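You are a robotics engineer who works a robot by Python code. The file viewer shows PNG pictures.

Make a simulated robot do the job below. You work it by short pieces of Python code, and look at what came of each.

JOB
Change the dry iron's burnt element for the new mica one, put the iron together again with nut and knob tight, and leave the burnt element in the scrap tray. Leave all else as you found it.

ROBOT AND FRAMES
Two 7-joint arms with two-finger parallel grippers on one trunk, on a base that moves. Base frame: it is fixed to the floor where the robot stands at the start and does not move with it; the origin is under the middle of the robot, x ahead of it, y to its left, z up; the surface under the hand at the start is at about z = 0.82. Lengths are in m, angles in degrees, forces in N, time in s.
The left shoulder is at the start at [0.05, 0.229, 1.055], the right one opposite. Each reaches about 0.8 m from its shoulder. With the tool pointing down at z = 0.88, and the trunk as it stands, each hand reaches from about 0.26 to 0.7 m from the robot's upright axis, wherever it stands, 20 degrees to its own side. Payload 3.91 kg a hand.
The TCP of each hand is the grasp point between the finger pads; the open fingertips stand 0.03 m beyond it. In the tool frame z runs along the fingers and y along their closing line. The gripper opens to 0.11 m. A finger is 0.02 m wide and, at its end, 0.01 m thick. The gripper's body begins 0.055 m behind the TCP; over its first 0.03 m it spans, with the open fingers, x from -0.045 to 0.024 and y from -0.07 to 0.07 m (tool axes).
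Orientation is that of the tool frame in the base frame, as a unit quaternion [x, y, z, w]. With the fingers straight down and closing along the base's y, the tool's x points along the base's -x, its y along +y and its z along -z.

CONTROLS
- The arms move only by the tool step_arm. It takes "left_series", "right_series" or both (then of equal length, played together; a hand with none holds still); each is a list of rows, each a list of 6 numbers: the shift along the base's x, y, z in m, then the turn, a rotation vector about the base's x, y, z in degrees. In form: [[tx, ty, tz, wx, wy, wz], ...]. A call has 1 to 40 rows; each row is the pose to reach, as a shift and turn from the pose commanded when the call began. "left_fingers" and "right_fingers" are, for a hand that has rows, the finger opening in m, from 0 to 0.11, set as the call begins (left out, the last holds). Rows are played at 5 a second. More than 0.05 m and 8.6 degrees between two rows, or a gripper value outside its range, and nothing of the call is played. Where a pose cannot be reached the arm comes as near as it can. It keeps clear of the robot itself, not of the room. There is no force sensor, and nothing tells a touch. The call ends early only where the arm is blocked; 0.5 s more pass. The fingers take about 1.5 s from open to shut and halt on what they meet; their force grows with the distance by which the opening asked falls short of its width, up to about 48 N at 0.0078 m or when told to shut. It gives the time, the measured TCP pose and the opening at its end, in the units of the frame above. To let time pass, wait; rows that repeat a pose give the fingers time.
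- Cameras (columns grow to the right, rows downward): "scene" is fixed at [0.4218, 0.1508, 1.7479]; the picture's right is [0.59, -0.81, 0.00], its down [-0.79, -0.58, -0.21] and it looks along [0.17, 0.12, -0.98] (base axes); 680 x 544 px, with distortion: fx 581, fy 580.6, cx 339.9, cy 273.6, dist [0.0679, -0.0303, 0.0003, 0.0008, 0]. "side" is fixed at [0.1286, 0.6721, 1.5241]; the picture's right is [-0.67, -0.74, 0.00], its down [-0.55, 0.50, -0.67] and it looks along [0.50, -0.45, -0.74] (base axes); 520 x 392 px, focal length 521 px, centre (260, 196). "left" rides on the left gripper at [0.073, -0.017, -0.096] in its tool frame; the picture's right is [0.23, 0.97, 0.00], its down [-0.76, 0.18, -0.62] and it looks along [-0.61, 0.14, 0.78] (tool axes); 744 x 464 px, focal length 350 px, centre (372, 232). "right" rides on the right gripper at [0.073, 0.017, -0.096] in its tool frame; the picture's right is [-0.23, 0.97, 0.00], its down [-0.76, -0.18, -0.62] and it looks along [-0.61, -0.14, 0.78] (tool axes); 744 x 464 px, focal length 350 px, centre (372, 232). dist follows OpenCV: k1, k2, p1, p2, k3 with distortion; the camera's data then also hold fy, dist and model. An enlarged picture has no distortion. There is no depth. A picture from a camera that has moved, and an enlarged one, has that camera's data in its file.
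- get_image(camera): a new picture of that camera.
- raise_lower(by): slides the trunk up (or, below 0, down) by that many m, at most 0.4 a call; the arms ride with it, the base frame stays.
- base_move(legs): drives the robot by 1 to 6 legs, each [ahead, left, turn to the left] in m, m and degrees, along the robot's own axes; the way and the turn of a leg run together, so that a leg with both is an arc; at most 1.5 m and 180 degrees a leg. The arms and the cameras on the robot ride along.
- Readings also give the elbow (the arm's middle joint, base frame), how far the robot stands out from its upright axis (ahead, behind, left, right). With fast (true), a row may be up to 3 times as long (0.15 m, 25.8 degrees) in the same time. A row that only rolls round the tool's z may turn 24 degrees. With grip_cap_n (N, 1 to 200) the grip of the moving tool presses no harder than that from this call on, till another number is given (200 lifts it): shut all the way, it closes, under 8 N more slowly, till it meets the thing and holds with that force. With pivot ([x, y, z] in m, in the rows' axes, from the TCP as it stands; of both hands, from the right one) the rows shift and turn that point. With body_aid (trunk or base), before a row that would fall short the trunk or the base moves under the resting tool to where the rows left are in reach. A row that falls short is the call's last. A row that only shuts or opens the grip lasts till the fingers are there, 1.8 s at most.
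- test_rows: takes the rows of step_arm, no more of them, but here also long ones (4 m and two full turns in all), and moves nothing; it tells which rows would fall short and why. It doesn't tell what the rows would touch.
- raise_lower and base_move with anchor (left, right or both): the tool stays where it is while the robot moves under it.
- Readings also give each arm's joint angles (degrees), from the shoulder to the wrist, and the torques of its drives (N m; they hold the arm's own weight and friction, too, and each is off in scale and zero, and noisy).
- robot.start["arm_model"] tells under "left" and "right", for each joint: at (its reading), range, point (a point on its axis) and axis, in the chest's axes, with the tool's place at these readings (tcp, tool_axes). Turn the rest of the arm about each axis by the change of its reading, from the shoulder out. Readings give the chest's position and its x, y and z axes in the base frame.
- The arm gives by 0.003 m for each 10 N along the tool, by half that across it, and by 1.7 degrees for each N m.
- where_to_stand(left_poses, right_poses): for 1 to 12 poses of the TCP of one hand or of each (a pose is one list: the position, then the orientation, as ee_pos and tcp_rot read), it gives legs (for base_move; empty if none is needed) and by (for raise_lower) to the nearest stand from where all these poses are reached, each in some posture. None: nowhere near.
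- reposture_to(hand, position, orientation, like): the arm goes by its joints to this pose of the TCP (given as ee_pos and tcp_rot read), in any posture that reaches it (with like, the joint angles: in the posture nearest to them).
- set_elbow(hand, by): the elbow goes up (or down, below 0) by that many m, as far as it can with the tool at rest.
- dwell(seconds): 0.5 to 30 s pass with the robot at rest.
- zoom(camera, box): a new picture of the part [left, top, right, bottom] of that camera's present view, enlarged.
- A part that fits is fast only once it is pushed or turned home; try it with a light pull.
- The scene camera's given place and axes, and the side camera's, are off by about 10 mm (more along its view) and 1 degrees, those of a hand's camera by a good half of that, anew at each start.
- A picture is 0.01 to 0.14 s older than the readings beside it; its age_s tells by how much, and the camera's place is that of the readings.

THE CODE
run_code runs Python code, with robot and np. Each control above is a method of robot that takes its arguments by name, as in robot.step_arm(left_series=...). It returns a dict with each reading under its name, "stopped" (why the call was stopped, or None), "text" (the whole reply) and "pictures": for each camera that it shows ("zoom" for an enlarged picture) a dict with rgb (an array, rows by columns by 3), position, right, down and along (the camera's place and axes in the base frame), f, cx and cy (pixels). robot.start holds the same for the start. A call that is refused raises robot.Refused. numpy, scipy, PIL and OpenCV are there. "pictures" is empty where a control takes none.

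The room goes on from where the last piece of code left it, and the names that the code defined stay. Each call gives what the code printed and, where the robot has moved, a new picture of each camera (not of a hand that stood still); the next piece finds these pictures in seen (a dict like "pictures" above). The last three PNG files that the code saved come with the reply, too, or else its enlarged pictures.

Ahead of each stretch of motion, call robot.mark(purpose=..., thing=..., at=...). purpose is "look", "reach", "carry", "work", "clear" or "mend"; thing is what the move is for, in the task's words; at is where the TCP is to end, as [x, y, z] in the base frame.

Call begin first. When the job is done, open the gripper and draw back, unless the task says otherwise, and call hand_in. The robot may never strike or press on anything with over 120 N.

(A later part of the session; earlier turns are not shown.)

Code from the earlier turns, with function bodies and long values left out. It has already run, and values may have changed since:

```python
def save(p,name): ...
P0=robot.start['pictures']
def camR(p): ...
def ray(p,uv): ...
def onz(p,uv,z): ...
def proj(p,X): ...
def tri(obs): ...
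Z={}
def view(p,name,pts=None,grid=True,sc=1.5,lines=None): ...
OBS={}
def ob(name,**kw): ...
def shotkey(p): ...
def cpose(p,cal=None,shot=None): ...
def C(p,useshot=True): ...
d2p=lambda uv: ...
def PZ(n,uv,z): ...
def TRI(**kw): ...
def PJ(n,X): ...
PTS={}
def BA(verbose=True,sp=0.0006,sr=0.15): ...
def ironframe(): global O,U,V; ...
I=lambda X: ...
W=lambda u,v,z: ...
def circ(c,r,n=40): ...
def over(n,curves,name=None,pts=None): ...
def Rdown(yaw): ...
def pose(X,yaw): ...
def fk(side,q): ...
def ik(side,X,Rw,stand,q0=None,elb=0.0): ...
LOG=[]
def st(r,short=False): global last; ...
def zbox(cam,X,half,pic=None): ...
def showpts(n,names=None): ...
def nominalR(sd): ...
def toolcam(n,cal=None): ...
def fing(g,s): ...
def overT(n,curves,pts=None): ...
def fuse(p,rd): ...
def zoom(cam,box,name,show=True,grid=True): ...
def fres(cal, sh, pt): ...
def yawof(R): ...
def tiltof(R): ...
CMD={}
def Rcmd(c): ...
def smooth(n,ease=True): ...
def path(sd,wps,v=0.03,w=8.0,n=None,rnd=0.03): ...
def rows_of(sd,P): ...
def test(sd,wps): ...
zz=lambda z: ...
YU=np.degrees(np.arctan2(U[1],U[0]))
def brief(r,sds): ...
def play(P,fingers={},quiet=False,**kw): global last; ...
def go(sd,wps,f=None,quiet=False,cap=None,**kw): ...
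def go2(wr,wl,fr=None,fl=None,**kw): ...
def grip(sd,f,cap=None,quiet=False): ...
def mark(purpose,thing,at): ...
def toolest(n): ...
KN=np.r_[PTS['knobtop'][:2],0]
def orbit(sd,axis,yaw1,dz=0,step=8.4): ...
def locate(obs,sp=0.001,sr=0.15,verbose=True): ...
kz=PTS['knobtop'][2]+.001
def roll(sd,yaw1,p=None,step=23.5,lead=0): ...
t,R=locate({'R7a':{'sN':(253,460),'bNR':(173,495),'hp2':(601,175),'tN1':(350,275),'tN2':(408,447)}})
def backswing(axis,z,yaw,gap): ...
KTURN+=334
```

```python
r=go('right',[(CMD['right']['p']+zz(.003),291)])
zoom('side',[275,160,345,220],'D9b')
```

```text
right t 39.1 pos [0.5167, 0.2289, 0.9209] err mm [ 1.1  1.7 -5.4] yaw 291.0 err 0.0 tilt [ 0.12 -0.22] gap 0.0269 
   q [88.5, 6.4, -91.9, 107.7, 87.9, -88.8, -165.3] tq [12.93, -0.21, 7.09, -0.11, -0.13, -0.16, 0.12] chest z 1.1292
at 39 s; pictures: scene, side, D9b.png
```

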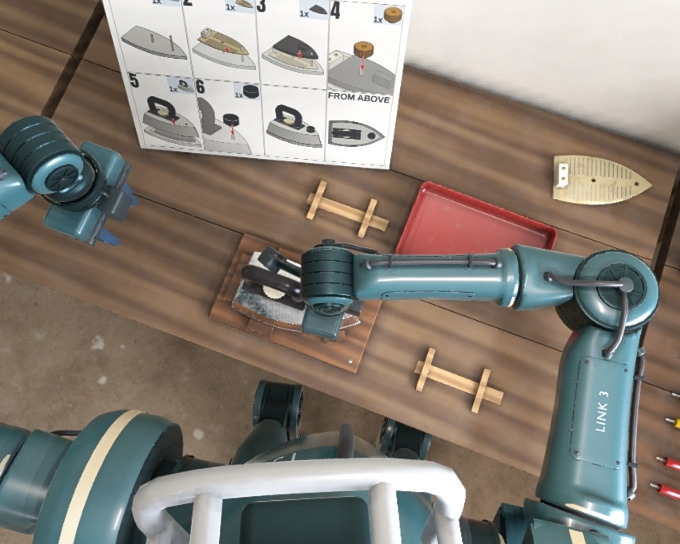

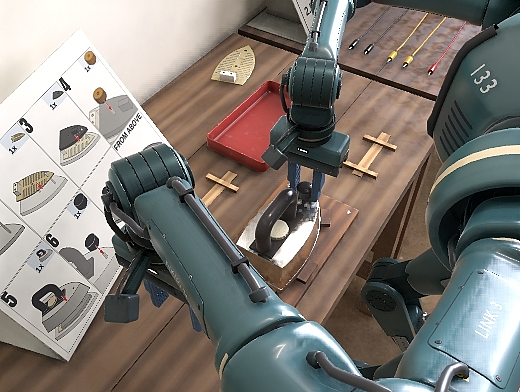

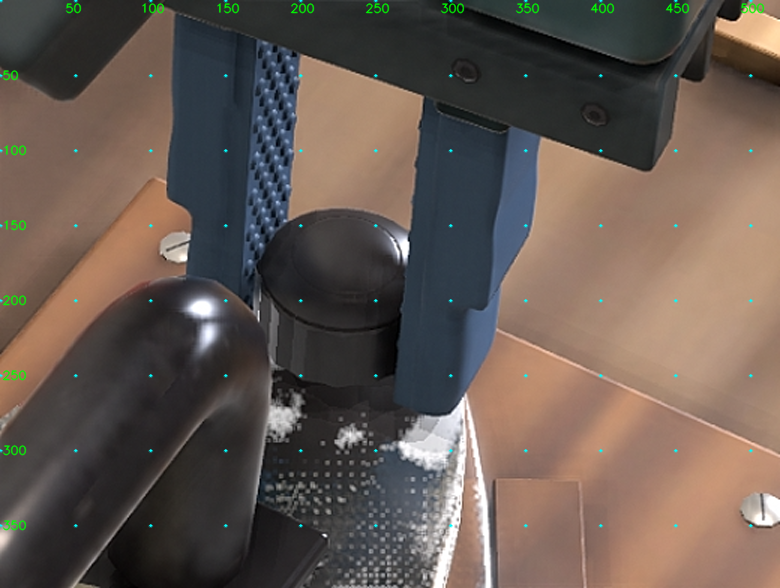

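```python
r=go('right',[(KN+zz(.9222),291)],quiet=True)
backswing(KN,.9222,-43,.038)
r=grip('right',0)
zoom('side',[275,160,345,220],'D10a')
r=play({'right':roll('right',291,CMD['right']['p']+zz(.0030),step=18)});KTURN+=334
zoom('side',[275,160,345,220],'D10b')
```

```text
right t 44.3 pos [0.5158, 0.228, 0.9215] err mm [ 0.2  0.8 -0.7] yaw -43.0 err -0.1 tilt [0. 0.] gap 0.0268 
   q [83.8, 6.5, -87.0, 107.9, 84.8, -94.1, 168.6] tq [9.83, -0.79, 4.32, 0.59, -0.08, 0.07, 0.06] chest z 1.1246
right t 48.7 pos [0.5154, 0.2285, 0.9219] err mm [-0.2  1.3 -3.3] yaw 291.0 err 0.1 tilt [ 0.19 -0.13] gap 0.0268 
   q [88.0, 6.5, -91.5, 107.7, 87.7, -89.2, -165.4] tq [10.94, 0.69, 6.46, -0.22, -0.32, 0.07, 0.09] chest z 1.1295
at 49 s; pictures: scene, side, D10a.png, D10b.png
```

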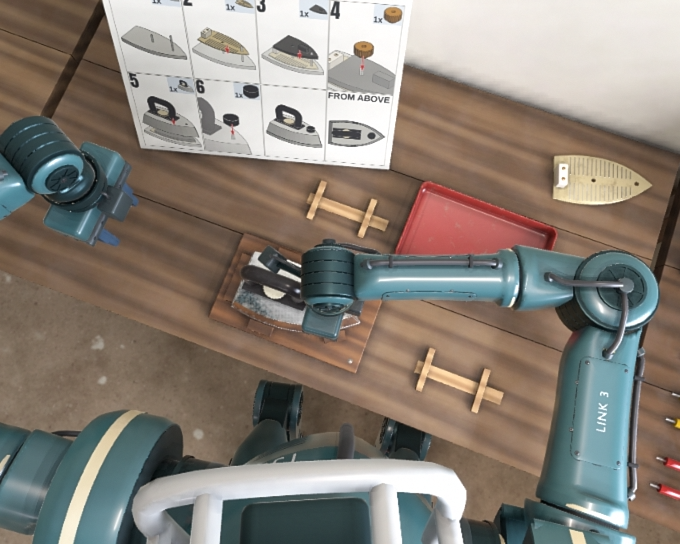

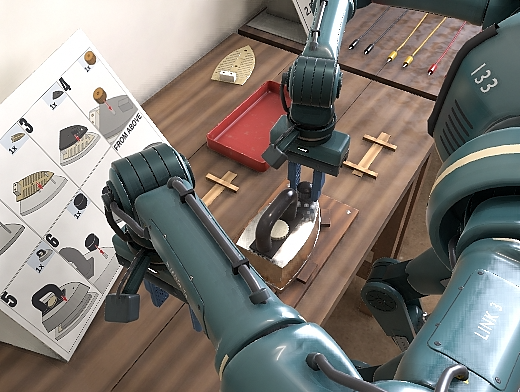

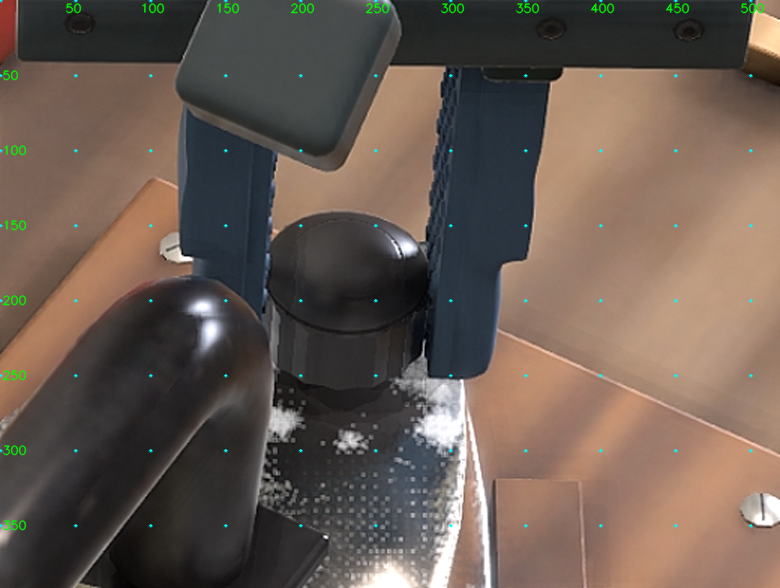

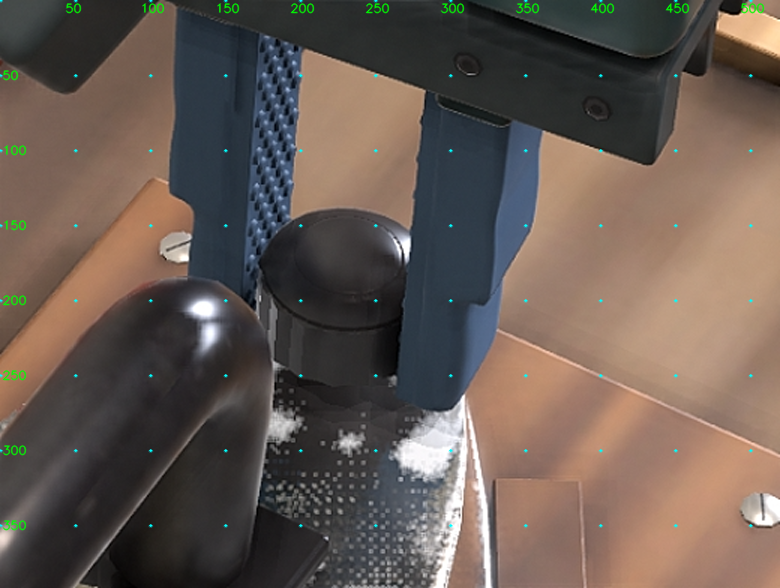

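```python
def topedge(n,cols=(222,240),rows=(100,165)):
    g=Z[n]['rgb'].astype(float)[rows[0]:rows[1],cols[0]:cols[1]];pr=(g[...,0]).mean(1);d=-np.diff(pr);i=np.argmax(d)
    w=np.clip(d[i-2:i+3],0,None);return (rows[0]+.5+(np.arange(i-2,i+3)*w).sum()/w.sum())*1.5
for n in['D4a','D6a','D7a','D8a','D9a','D9b','D10a','D10b']: print(n,round(topedge(n),1))
zk=.9222
for i in range(3):
    zk+=.001
    backswing(KN,zk,-43,.038)
    r=grip('right',0,quiet=True);z0=r['right_ee_pos'][2]
    zoom('side',[275,160,345,220],'Da',False)
    r=play({'right':roll('right',291,CMD['right']['p']+zz(.0032),step=20)});KTURN+=334
    zoom('side',[275,160,345,220],'Db',True)
    a,b=topedge('Da'),topedge('Db');print(KTURN,a,b,'rise mm',(a-b)/4,r['right_ee_pos'][2]-z0)
    if (a-b)/4>1.5: break
```

```text
D4a 221.4
D6a 217.8
D7a 218.2
D8a 216.1
D9a 211.5
D9b 208.4
D10a 211.4
D10b 208.1
right t 57.5 pos [0.5162, 0.2274, 0.9251] err mm [ 0.6  0.2 -1.3] yaw 291.0 err -0.1 tilt [0.13 0.19] gap 0.0264 
   q [87.4, 6.7, -90.5, 108.1, 87.2, -90.0, -165.1] tq [9.76, -0.07, 4.72, 0.16, -0.18, 0.09, 0.06] chest z 1.1311
1663 208.0736842105263 197.1455457967378 rise mm 2.7320346034471257 0.0028000000000000247
at 57 s; pictures: scene, right, side, Db.png
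```

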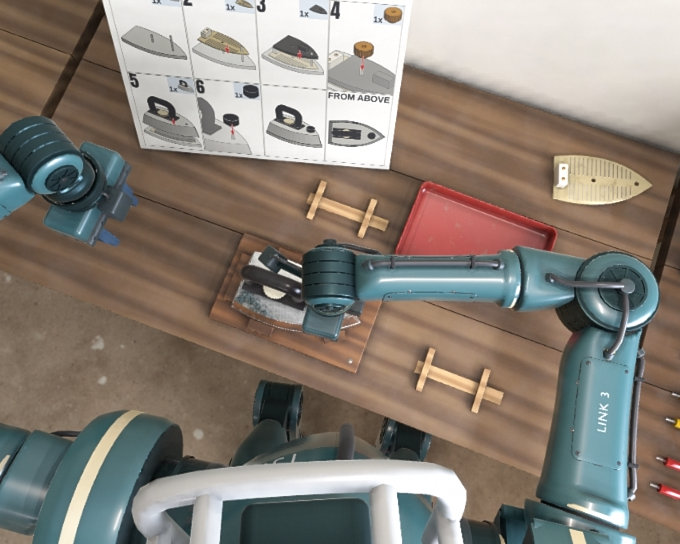

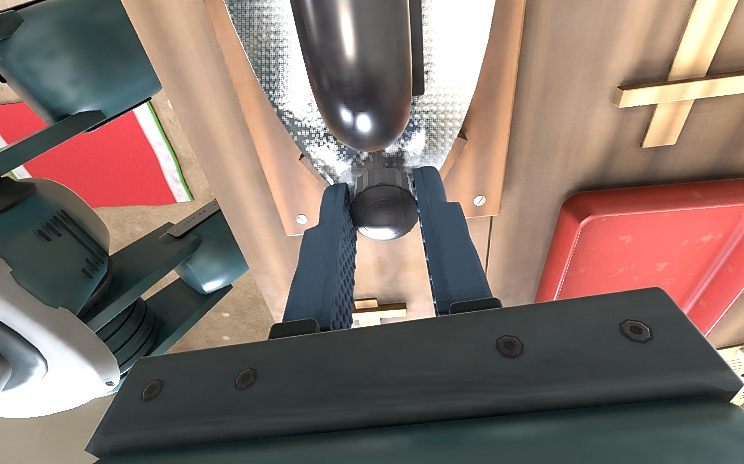

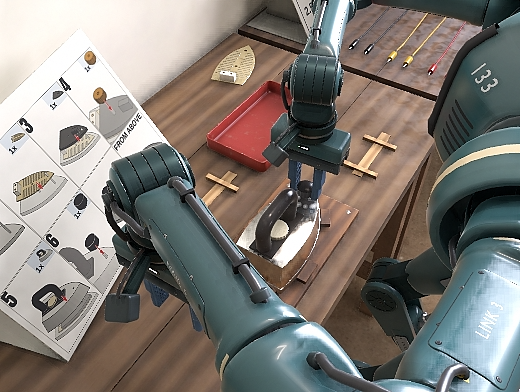

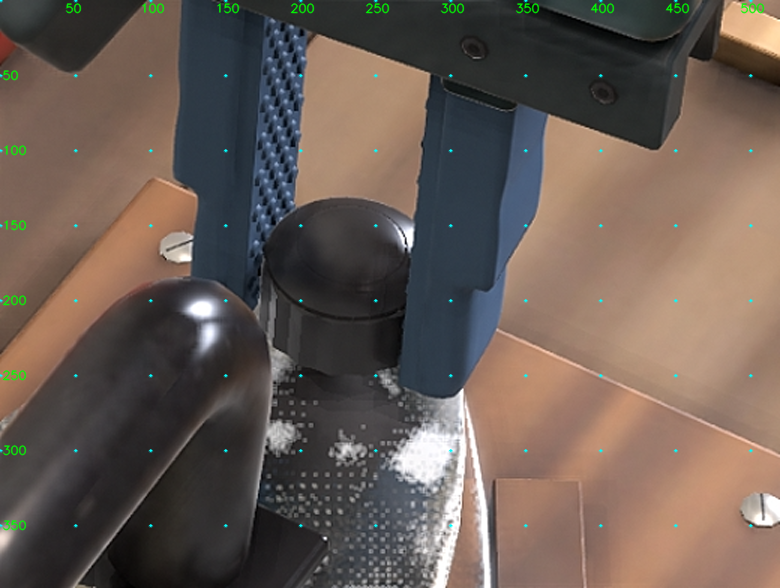

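```python
def zbelow(n,uv,X):
    o,d=ray(C(n),d2p(uv));s=((X-o)[:2]@d[:2])/(d[:2]@d[:2]);return (o+s*d)[2]
print('table',zbelow('D0c',(367,515),PTS['A1nl']),zbelow('D0c',(597,264),PTS['A2nl']),zbelow('D3a',(569,168),PTS['B1fl']),zbelow('D1a',(533,412),PTS['bNL']),zbelow('R1c',(338,189),PTS['A2nl']),'rest',PTS['A1nl'][2],'board',PTS['bNL'][2],'el',PTS['eH1'][2])
Sc=C(dict(P0['scene'],cam='scene'))
for uv in[(396,259),(424,180),(558,229),(532,309)]: print('tray',I(onz(Sc,uv,.845)))
KP=W(.255,.055,0)
mark('carry','knob',KP+zz(.855))
r=go('right',[(KN+zz(.935),291),(KN+zz(.952),291)],v=.008)
zoom('side',[275,150,345,215],'D11');zoom('right',[290,90,490,280],'R11')
```

```text
table 0.8201610509738632 0.8203467831721862 0.8194784878893568 0.8206094379644165 0.820011852393526 rest 0.8266568941158796 board 0.8298426062201992 el 0.8221308905696131
tray [0.2063 0.1161 0.845 ]
tray [0.2048 0.2582 0.845 ]
tray [0.4325 0.2538 0.845 ]
tray [0.4314 0.1148 0.845 ]
right t 58.8 pos [0.5176, 0.2265, 0.9517] err mm [ 2.  -0.7 -0.3] yaw 291.0 err -0.1 tilt [0.19 0.28] gap 0.0264 
   q [90.1, 6.9, -88.4, 108.2, 90.4, -91.5, -165.2] tq [9.37, 0.0, 4.34, -0.44, -0.2, 0.17, 0.14] chest z 1.1327
at 59 s; pictures: scene, right, side, D11.png, R11.png
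```

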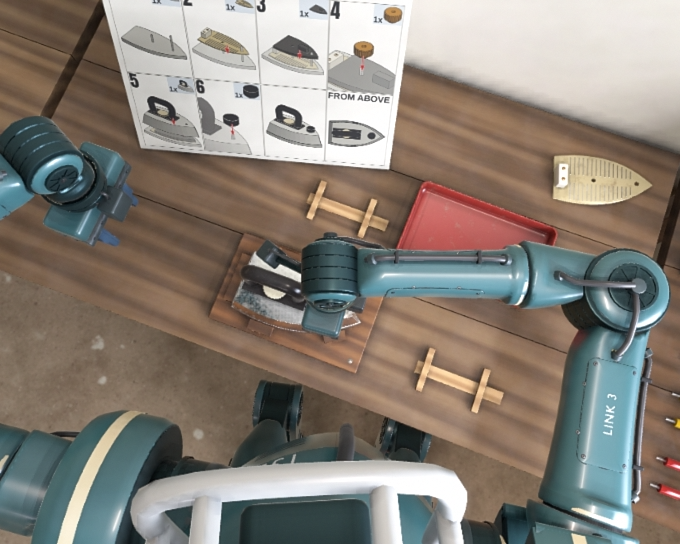

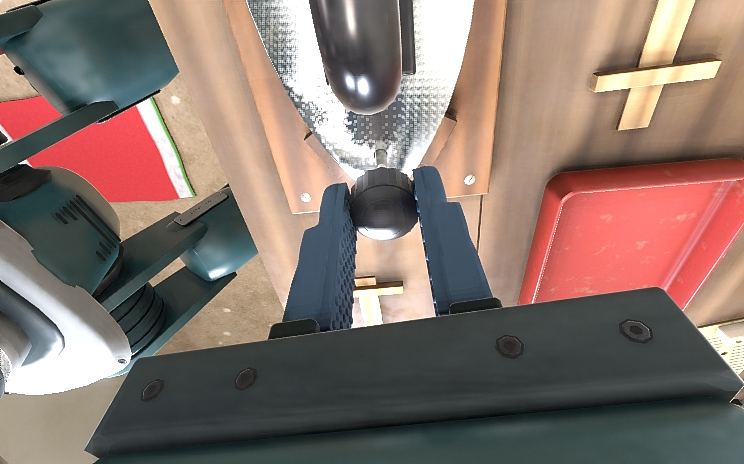

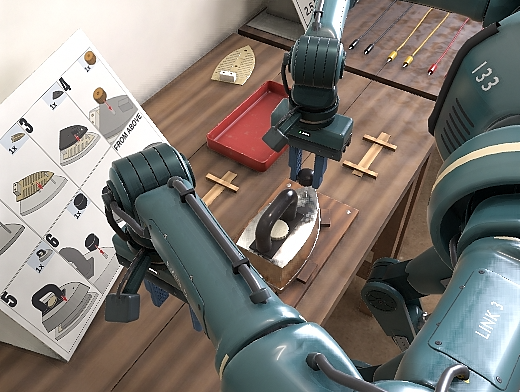

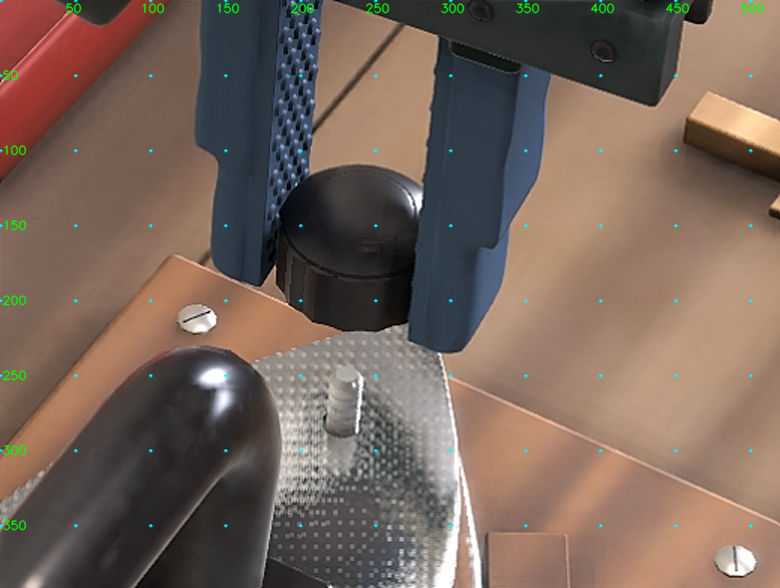

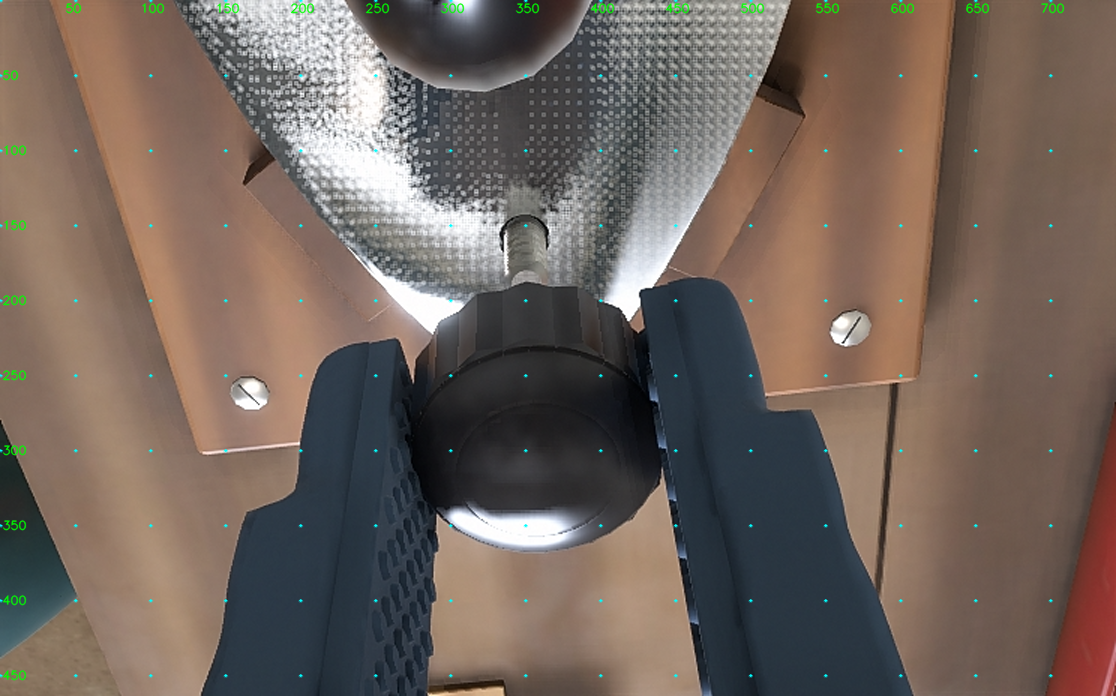

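```python
t,R=locate({'R11':{'sN':(249,393),'sF':(850,327),'bFR':(918,379),'bNR':(201,454),'tN1':(243,183),'tF1':(804,116)}})
tc=toolcam('R11');o,d=ray(tc,d2p((539,470)));print('knob top in tool',o+d*(0-o[0])/d[0], o+d*(.013-o[2])/d[2])
print('stud top',PZ('D11',(346,373),.896),PZ('D11',(346,373),.897),'hole',TRI(D11=(343,423),R11=(524,237)))
r=go('right',[(KP+zz(.945),286),(KP+zz(.865),286)],v=.03)
r=go('right',[(KP+zz(.8545),286)],v=.005)
zoom('right',[290,90,490,280],'R12');zoom('side',[285,130,365,200],'D12')
```

```text
tool [0.5166 0.2269 0.9511] yaw -69.01 [0.0919 0.2051] res [ 0.1  0.1  0.1  0.8 -0.4 -0.6  0.3 -0.3 -0.4  0.8  0.3 -0.8] vs cmd [ 1.  -0.3 -0.9]
knob top in tool [0.     0.0002 0.0127] [-0.0002  0.0001  0.013 ]
stud top [0.5174 0.227  0.896 ] [0.5168 0.2277 0.897 ] hole (array([0.5161, 0.2281, 0.8844]), [array([-0.3,  0.1]), array([-0.2,  0.3])])
right t 60.4 pos [0.5996, 0.134, 0.9148] err mm [ 0.5  1.5 49.8] yaw 286.0 err -0.5 tilt [0. 0.] gap 0.0264 
   q [98.2, 28.2, -104.0, 117.5, 91.8, -77.8, -172.9] tq [9.63, -0.13, 4.47, -0.91, -0.11, 0.04, 0.15] chest z 1.1329
right t 61.2 pos [0.6011, 0.1358, 0.902] err mm [ 2.   3.3 47.5] yaw 286.0 err -0.6 tilt [0. 0.] gap 0.0264 
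   q [96.7, 28.2, -104.9, 117.3, 89.9, -76.9, -172.7] tq [10.1, -0.43, 4.17, -0.32, -0.17, 0.16, 0.15] chest z 1.1329
at 61 s; pictures: scene, right, side, R12.png, D12.png
```

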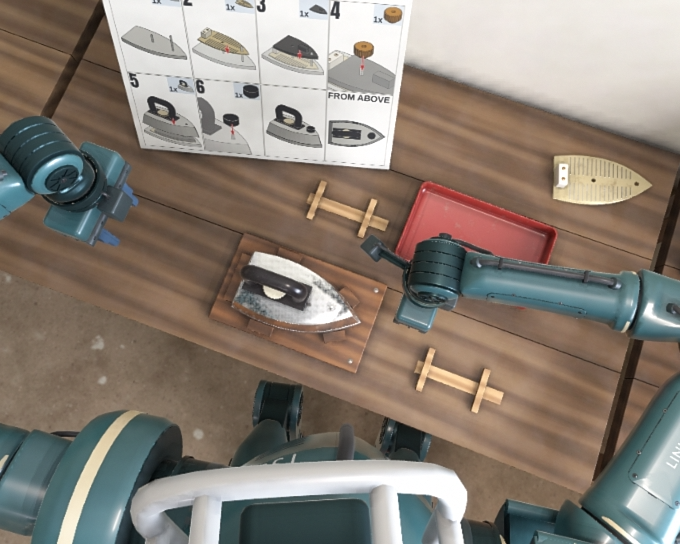

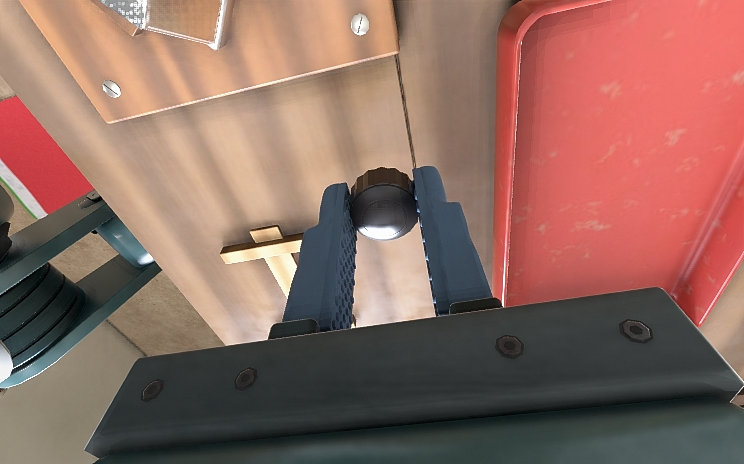

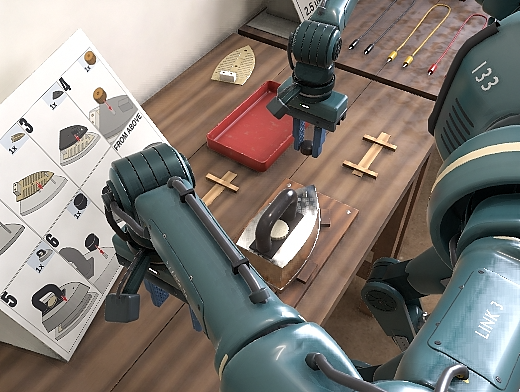

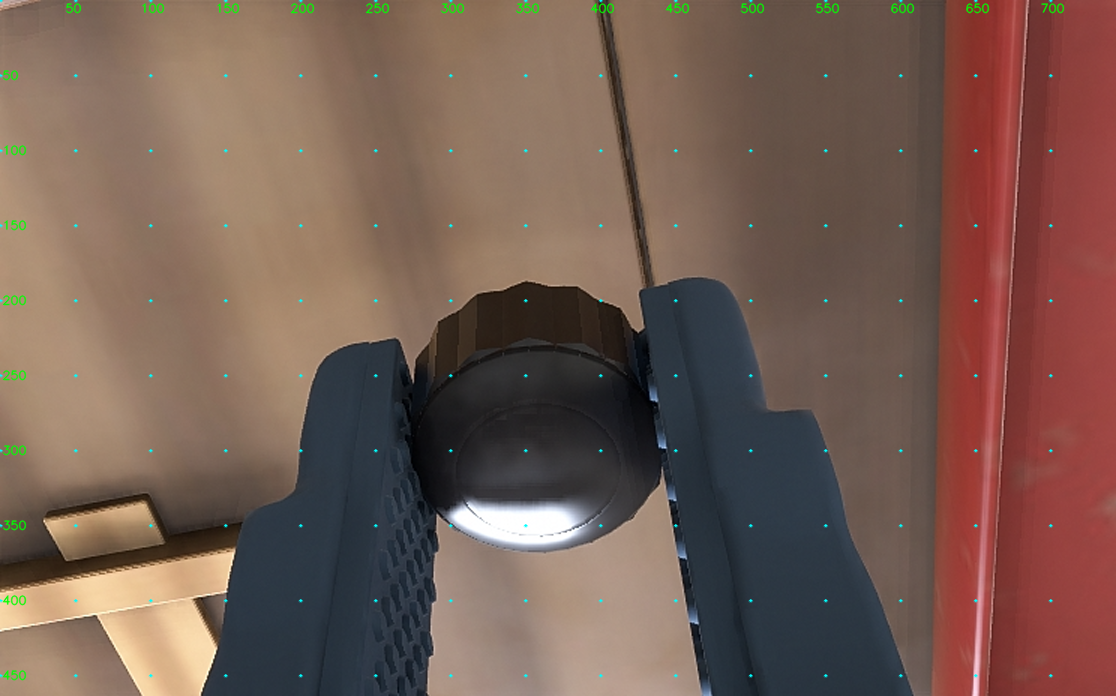

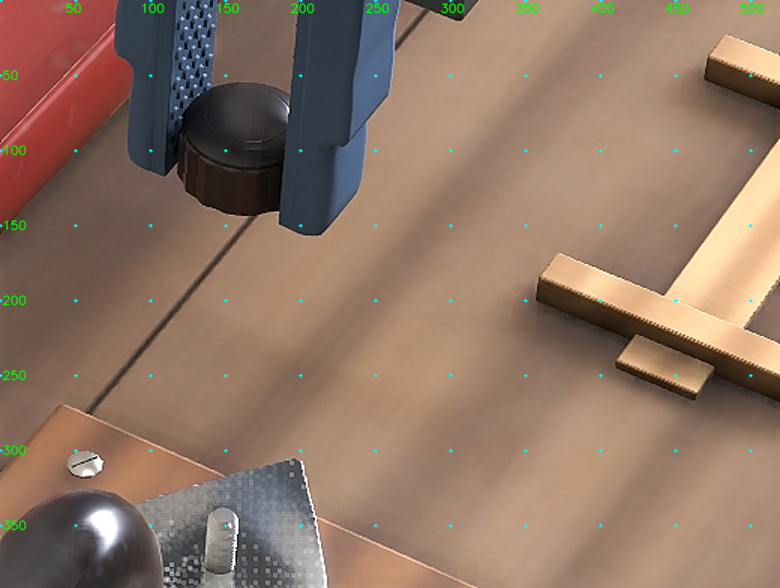

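```python
print(last['text']);print([k for k in LOG[-1]]);print([k for k in LOG[-2]]);print({k:v for k,v in LOG[-2].items() if k not in robot.start})
```

```text
t: 61.2
left_ee_pos: [0.4331, 0.5272, 0.9967]
left_tcp_rot: [0.605, 0.797, -0.002, 0.0]
left_finger_gap: 0.0506
left_joint angles: [-29.4, 108.6, 31.4, 117.4, 104.8, -83.4, -62.9]
left_joint torques: [7.31, 7.18, 5.44, -1.51, -0.02, 0.01, -0.04]
left_elbow: [0.1378, 0.5695, 1.2167]
right_ee_pos: [0.6011, 0.1358, 0.902]
right_tcp_rot: [0.606, 0.796, 0.0, 0.0]
right_finger_gap: 0.0264
right_joint angles: [96.7, 28.2, -104.9, 117.3, 89.9, -76.9, -172.7]
right_joint torques: [10.1, -0.43, 4.17, -0.32, -0.17, 0.16, 0.15]
right_elbow: [0.6931, -0.1413, 1.1599]
right joints allow a turn about the tool's z of: [340.0, 0.0]
trunk travel left (down, up): [-0.352, 0.151]
robot x, y, heading: [0.2459, 0.0468, 24.4]
stands out: [0.43, 0.295, 0.59, 0.421]
chest position: [0.2463, 0.0476, 1.1329]
chest axes: [[0.9106, 0.4132, 0.0], [-0.4132, 0.9106, 0.0], [0.0, 0.0, 1.0]]
['stopped', 't', 'left_ee_pos', 'left_tcp_rot', 'left_finger_gap', 'left_joint angles', 'left_joint torques', 'left_elbow', 'right_ee_pos', 'right_tcp_rot', 'right_finger_gap', 'right_joint angles', 'right_joint torques', 'right_elbow', "right joints allow a turn about the tool's z of", 'trunk travel left (down, up)', 'robot x, y, heading', 'stands out', 'chest position', 'chest axes', 'cmd']
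['stopped', 't', 'left_ee_pos', 'left_tcp_rot', 'left_finger_gap', 'left_joint angles', 'left_joint torques', 'left_elbow', 'right_ee_pos', 'right_tcp_rot', 'right_finger_gap', 'right_joint angles', 'right_joint torques', 'right_elbow', 'right hand out of reach, approached as far as the arm can', "right joints allow a turn about the tool's z of", 'trunk travel left (down, up)', 'robot x, y, heading', 'stands out', 'chest position', 'chest axes', 'cmd']
{'right hand out of reach, approached as far as the arm can': 'row 6 (row 6: joint 7 at its end (1 is at the shoulder); short by 0.009 m and 1.0 degrees)', "right joints allow a turn about the tool's z of": [340.0, 0.0], 'cmd': {'right': {'p': array([0.5991, 0.1325, 0.865 ]), 'yaw': 286.0, 'tilt': array([0., 0., 0.])}, 'left': {'p': array([0.434, 0.528, 1.   ]), 'yaw': -74.552470890255, 'tilt': array([0., 0., 0.])}}}
at 61 s; pictures: none, as the robot has not moved
```

```python
_play0=play
def play(P,fingers={},quiet=False,**kw):
    r=_play0(P,fingers,quiet,**kw)
    bad=[k for k in r if 'out of reach' in k or 'short' in k or 'blocked' in k]
    if bad: print({k:r[k] for k in bad}); raise RuntimeError('fell short')
    return r
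t,R=Z['R12']['tool'];print(t)
CMD['right']['p']=t.copy();CMD['right']['yaw']=285.6
mark('carry','knob',KP+zz(.855))
r=go('right',[(KP+zz(.862),272)],v=.015)
r=go('right',[(KP+zz(.8545),272)],v=.004)
zoom('right',[290,90,490,280],'R12');zoom('side',[275,130,355,200],'D12')
```

```text
[0.6002 0.1349 0.9024]
right t 62.5 pos [0.6021, 0.1315, 0.8622] err mm [ 3.  -1.   0.2] yaw 272.0 err -0.5 tilt [0.16 0.  ] gap 0.0264 
   q [92.1, 27.9, -107.8, 116.3, 84.1, -74.2, -158.2] tq [10.02, 0.54, 4.28, 0.55, -0.23, 0.11, 0.12] chest z 1.1329
right t 63.4 pos [0.5996, 0.1311, 0.8558] err mm [ 0.5 -1.4  1.3] yaw 272.0 err -0.5 tilt [0.16 0.  ] gap 0.0264 
   q [91.3, 27.8, -108.4, 116.2, 82.9, -73.6, -158.0] tq [10.21, -0.05, 3.89, 0.84, -0.21, 0.15, 0.14] chest z 1.1329
at 63 s; pictures: scene, right, side, R12.png, D12.png
```

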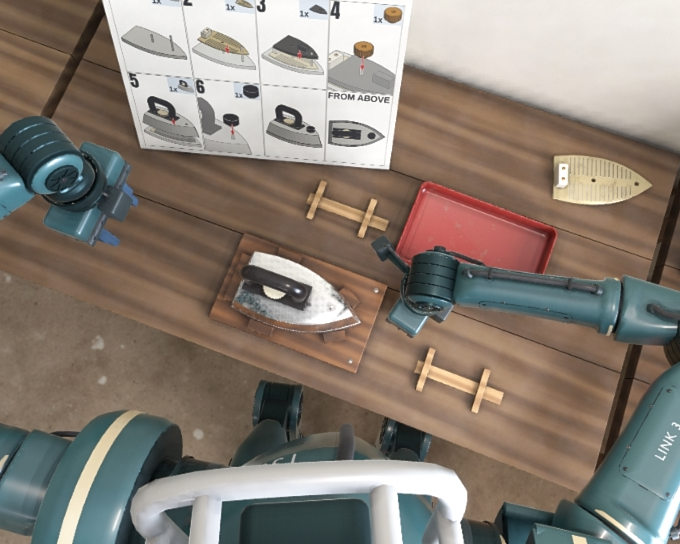

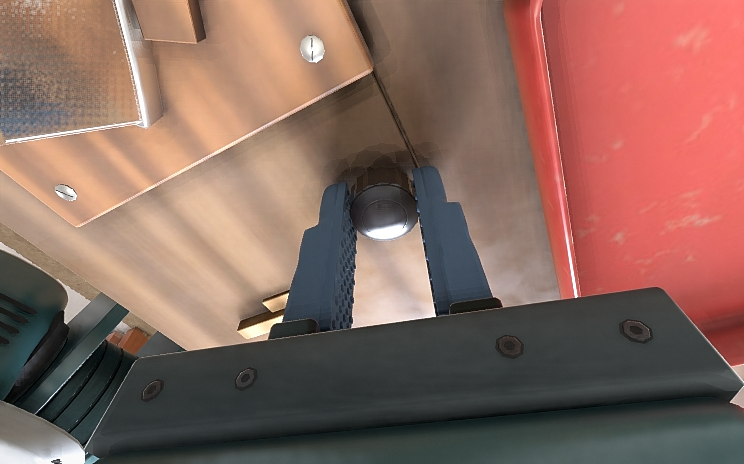

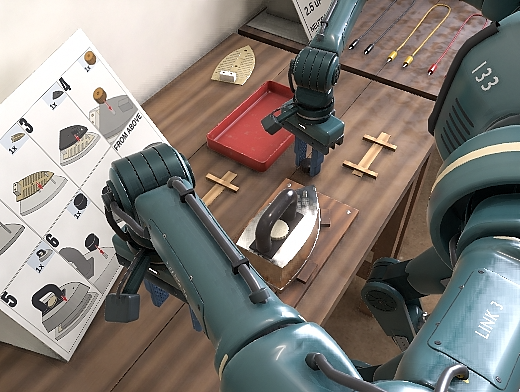

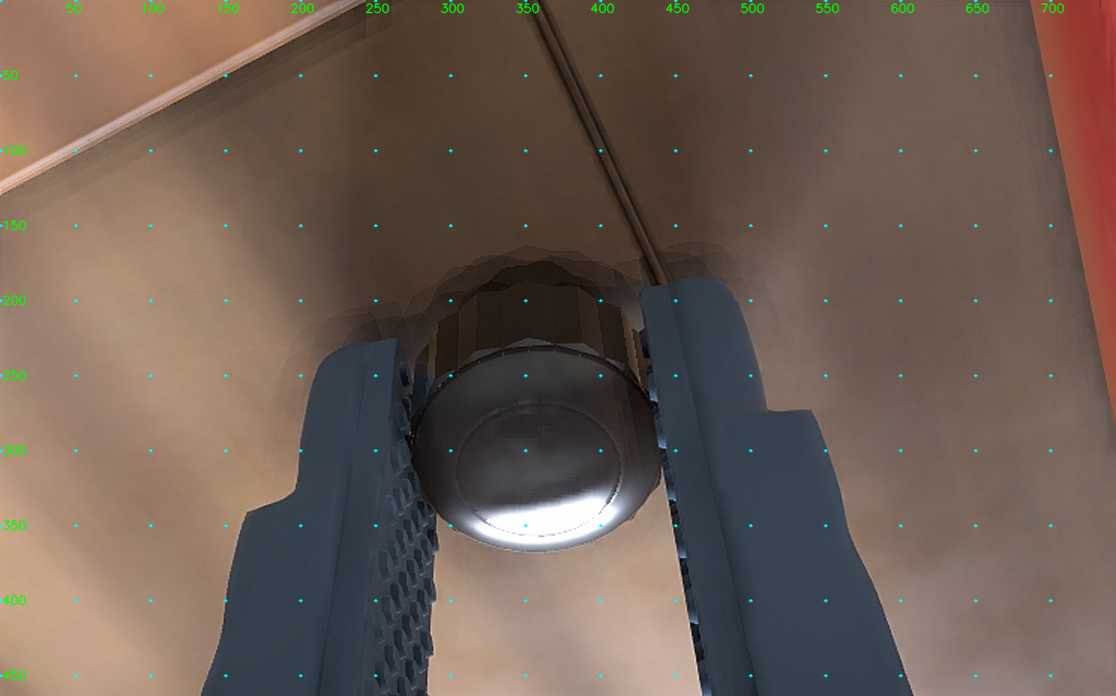

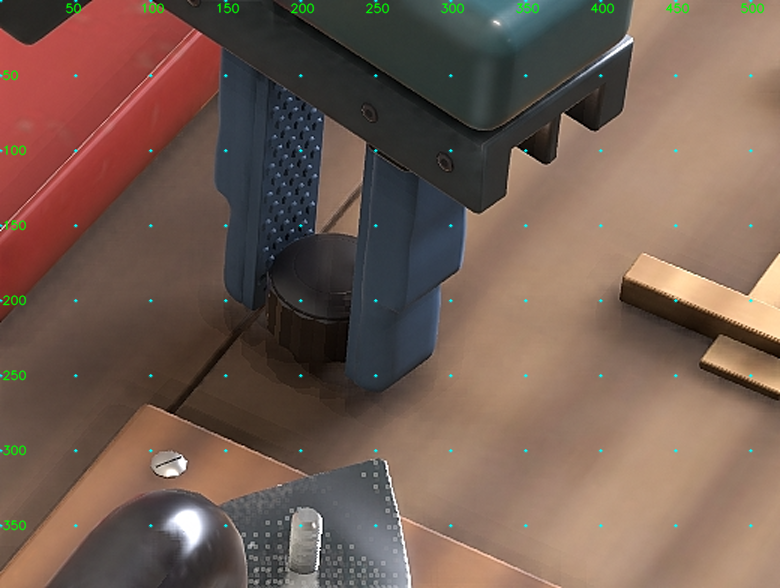

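```python
def seenpic(cam,name):
    p=dict(last['pictures'][cam] if cam in last.get('pictures',{}) else robot.get_image(camera=cam)['pictures'][cam]);p['cam']=cam;fuse(p,last);Z[name]=p;return p
p2d=lambda u,v:((u+.5)*1.5-.5,(v+.5)*1.5-.5)
seenpic('right','R12f')
t,R=locate({'R12f':{'sN':p2d(65.5,192),'sF':p2d(312,48),'bFR':p2d(373,69),'bNR':p2d(77,226)}})
for k in['sN','sF','bFR','bNR']: OBS[k].pop('R12f')
mark('clear','knob',KP+zz(.95))
grip('right',.046,quiet=True)
zoom('scene',[222,235,372,345],'S12');showpts('S12')
zoom('scene',[305,285,365,335],'S12k')
```

```text
tool [0.5995 0.1305 0.8552] yaw -88.37 [ 0.112  -0.0272] res [ 0.  -0.1 -0.1  0.2 -0.2 -0.6  0.5  0.4] vs cmd [ 0.4 -2.1  0.7]
S12 {'bFL': (152, 19), 'nb1': (166, 664), 'nb2': (323, 725), 'nb3': (350, 663), 'nb4': (192, 604), 'hbN': (10, 468), 'hbF': (139, 158), 'cTN': (86, 483), 'cTF': (225, 148), 'hp1': (138, 395), 'hp2': (552, 550), 'hp3': (615, 390), 'A2nl': (918, 40), 'A2nr': (956, 53), 'cTT': (887, 587), 'tN1': (697, 769), 'tN2': (842, 747), 'tN3': (829, 682), 'tN4': (686, 704), 'tF1': (843, 379), 'tF2': (938, 489), 'knobtop': (747, 521)}
at 64 s; pictures: scene, right, side, S12.png, S12k.png
```

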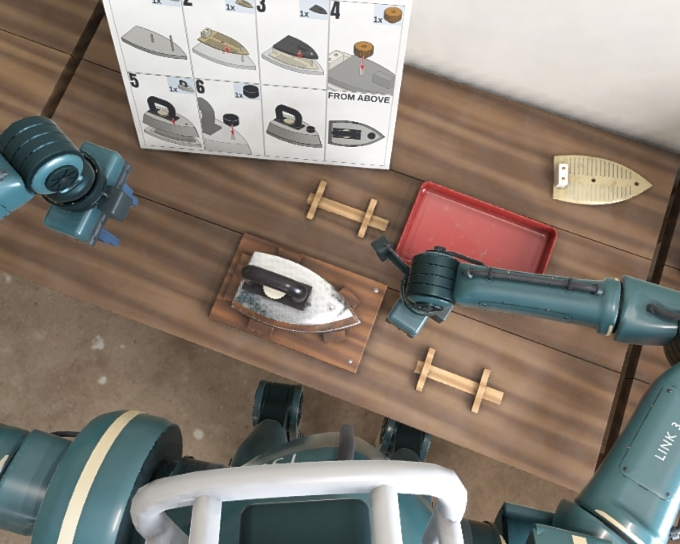

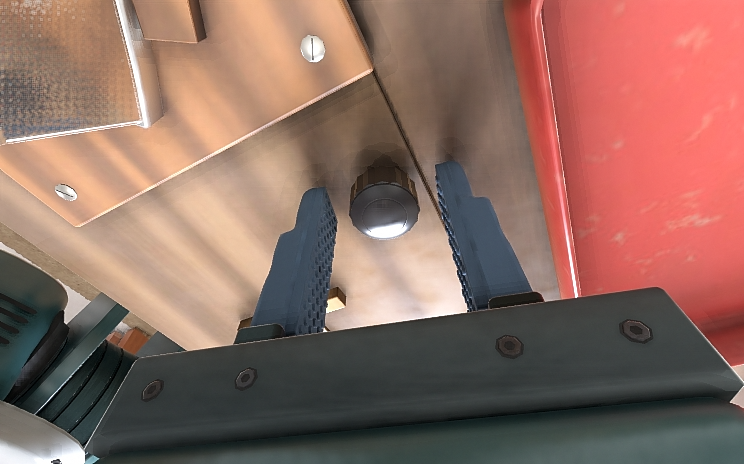

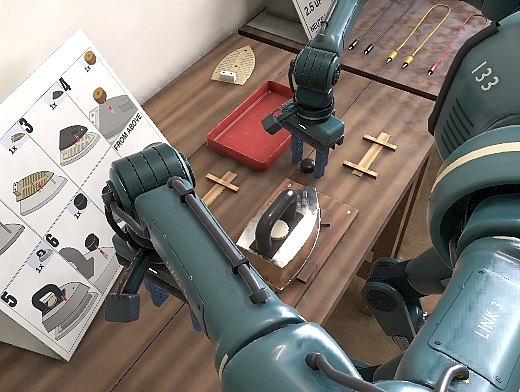

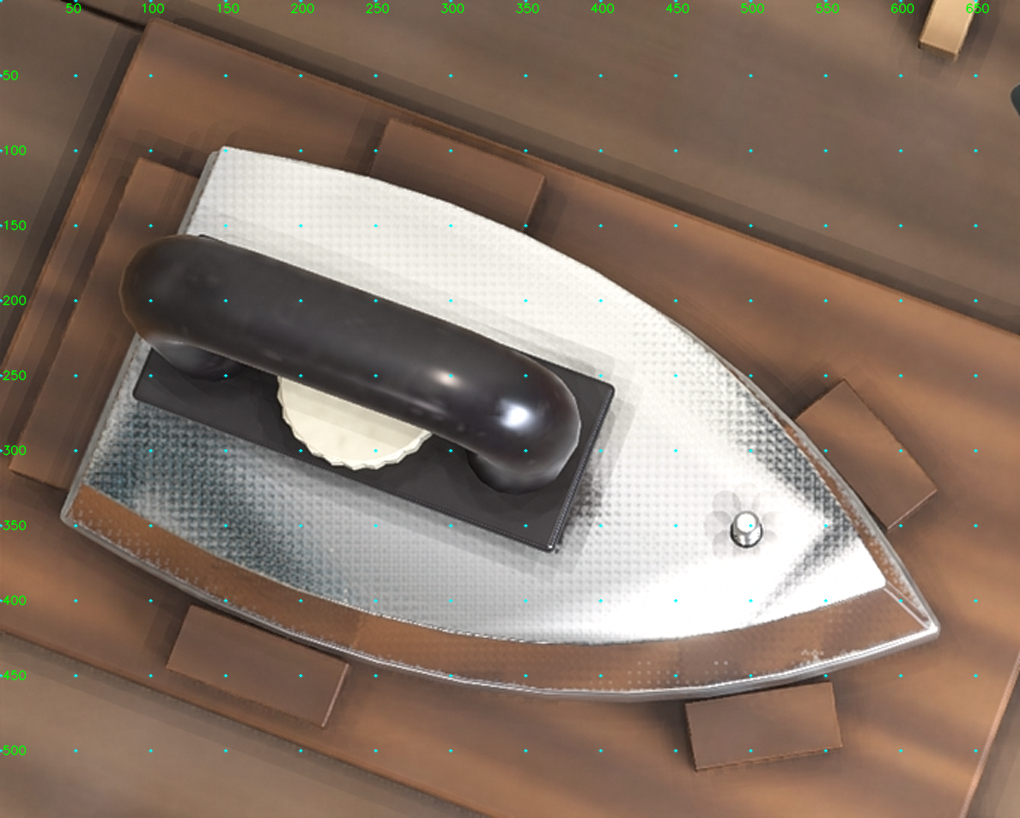

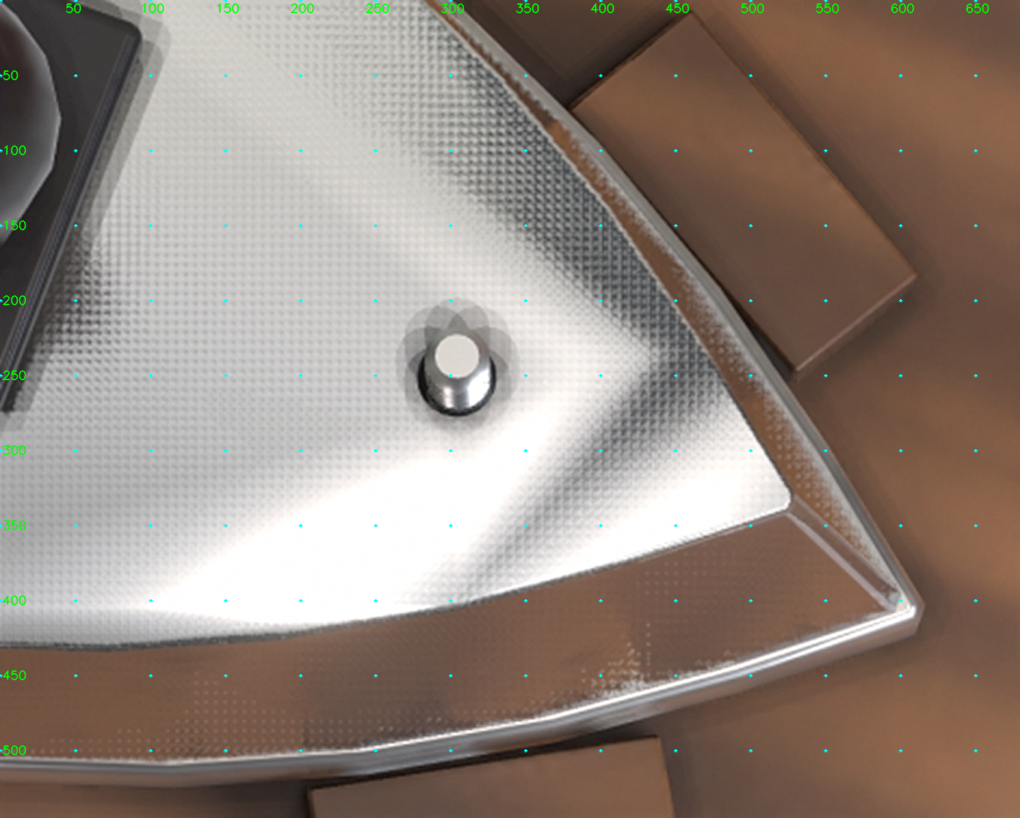

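```python
OBS['cTT'].pop('R6a',None);OBS['hp2'].pop('R7a',None)
KPARK=(t.copy(),yawof(R)+360)
ZC=PTS['cTN'][2];ZH=PTS['hp1'][2]
COV0={'cTF':PZ('S12',(222,147),ZC),'hp1':PZ('S12',(133,396),ZH),'hp2':PZ('S12',(553,549),ZH),'hp3':PZ('S12',(614,386),ZH),'cTT':PZ('S12k',(790,505),ZC),'hole':PZ('S12k',(457,377),ZC)}
for k in COV0: print(k,COV0[k],I(COV0[k]),np.round((COV0[k]-PTS.get(k,COV0[k]))*1000,1))
print('stud top',TRI(S12k=(457,356),D11=(346,373)))
CMD['right']['p']=t.copy()
CMD['left']['p']=np.array([0.4336,0.5273,0.9975])
HG=W(.06,-.0002,0)
mark('reach','cover (by its handle)',HG+zz(.951))
pr=list(path('right',[(np.r_[t[:2],.95],250)],n=4))
CMDr=dict(CMD['right']);CMD['right']['p']=pr[-1][:3];CMD['right']['yaw']=pr[-1][3]
pr+=roll('right',-43);CMD['right'].update(CMDr)
pl=path('left',[(W(-.05,0,1.015),YU),(HG+zz(1.005),YU),(HG+zz(.995),YU)],n=len(pr))
r=play({'right':pr,'left':pl})
zoom('left',[250,10,510,300],'L13');showpts('L13')
```

```text
cTF [0.5175 0.3754 0.8839] [-0.0009  0.0408  0.8839] [-0.2  0.8 -0. ]
hp1 [0.4605 0.3554 0.8883] [ 0.0033 -0.0195  0.8883] [-0.8  0.8  0. ]
hp2 [0.4877 0.2598 0.8883] [ 0.1027 -0.0187  0.8883] [ 0.2 -0.1  0.1]
hp3 [0.5249 0.2706 0.8883] [0.1021 0.02   0.8883] [0.5 0.8 0.1]
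cTT [0.5246 0.1965 0.8839] [0.1736 0.0001 0.8839] [ 0.2  0.7 -0.1]
hole [0.5162 0.2282 0.8839] [0.1407 0.0004 0.8839] [0. 0. 0.]
stud top (array([0.5163, 0.2281, 0.8976]), [array([ 0.1, -0.7]), array([0.3, 0.1])])
right t 68.0 pos [0.5995, 0.1314, 0.9517] err mm [-0.   0.9  1.7] yaw -43.0 err -0.5 tilt [0.15 0.06] gap 0.0457 
   q [117.3, 24.9, -117.0, 118.7, 105.8, -66.1, 152.6] tq [9.32, 0.36, 3.46, -1.9, -0.14, 0.06, 0.07] chest z 1.1328
left t 68.0 pos [0.4946, 0.3059, 0.9955] err mm [0.4 0.  0.5] yaw -74.6 err 0.1 tilt [-0.23 -0.11] gap 0.0506 
   q [-47.8, 143.9, 55.8, 127.4, 114.6, -66.5, -23.0] tq [10.21, 0.58, 4.71, -2.19, -0.02, -0.05, -0.04] chest z 1.1328
L13 {'bFR': (631, 586), 'bNR': (269, 516), 'sN': (307, 497), 'sF': (608, 557), 'nb2': (302, 138), 'nb3': (356, 154), 'cTF': (802, 18), 'hp2': (439, 386), 'hp3': (575, 417), 'B1nl': (281, 675), 'B1nr': (280, 688), 'A1nl': (978, 237), 'A1nr': (962, 266), 'A2fl': (1010, 506), 'A2fr': (996, 525), 'A2nl': (845, 468), 'A2nr': (834, 489), 'cTT': (459, 581), 'tN1': (346, 409), 'tN2': (382, 487), 'tN3': (421, 476), 'tN4': (387, 398), 'tF1': (617, 466), 'tF2': (551, 521), 'knobtop': (473, 548)}
at 68 s; pictures: scene, right, left, side, L13.png
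```

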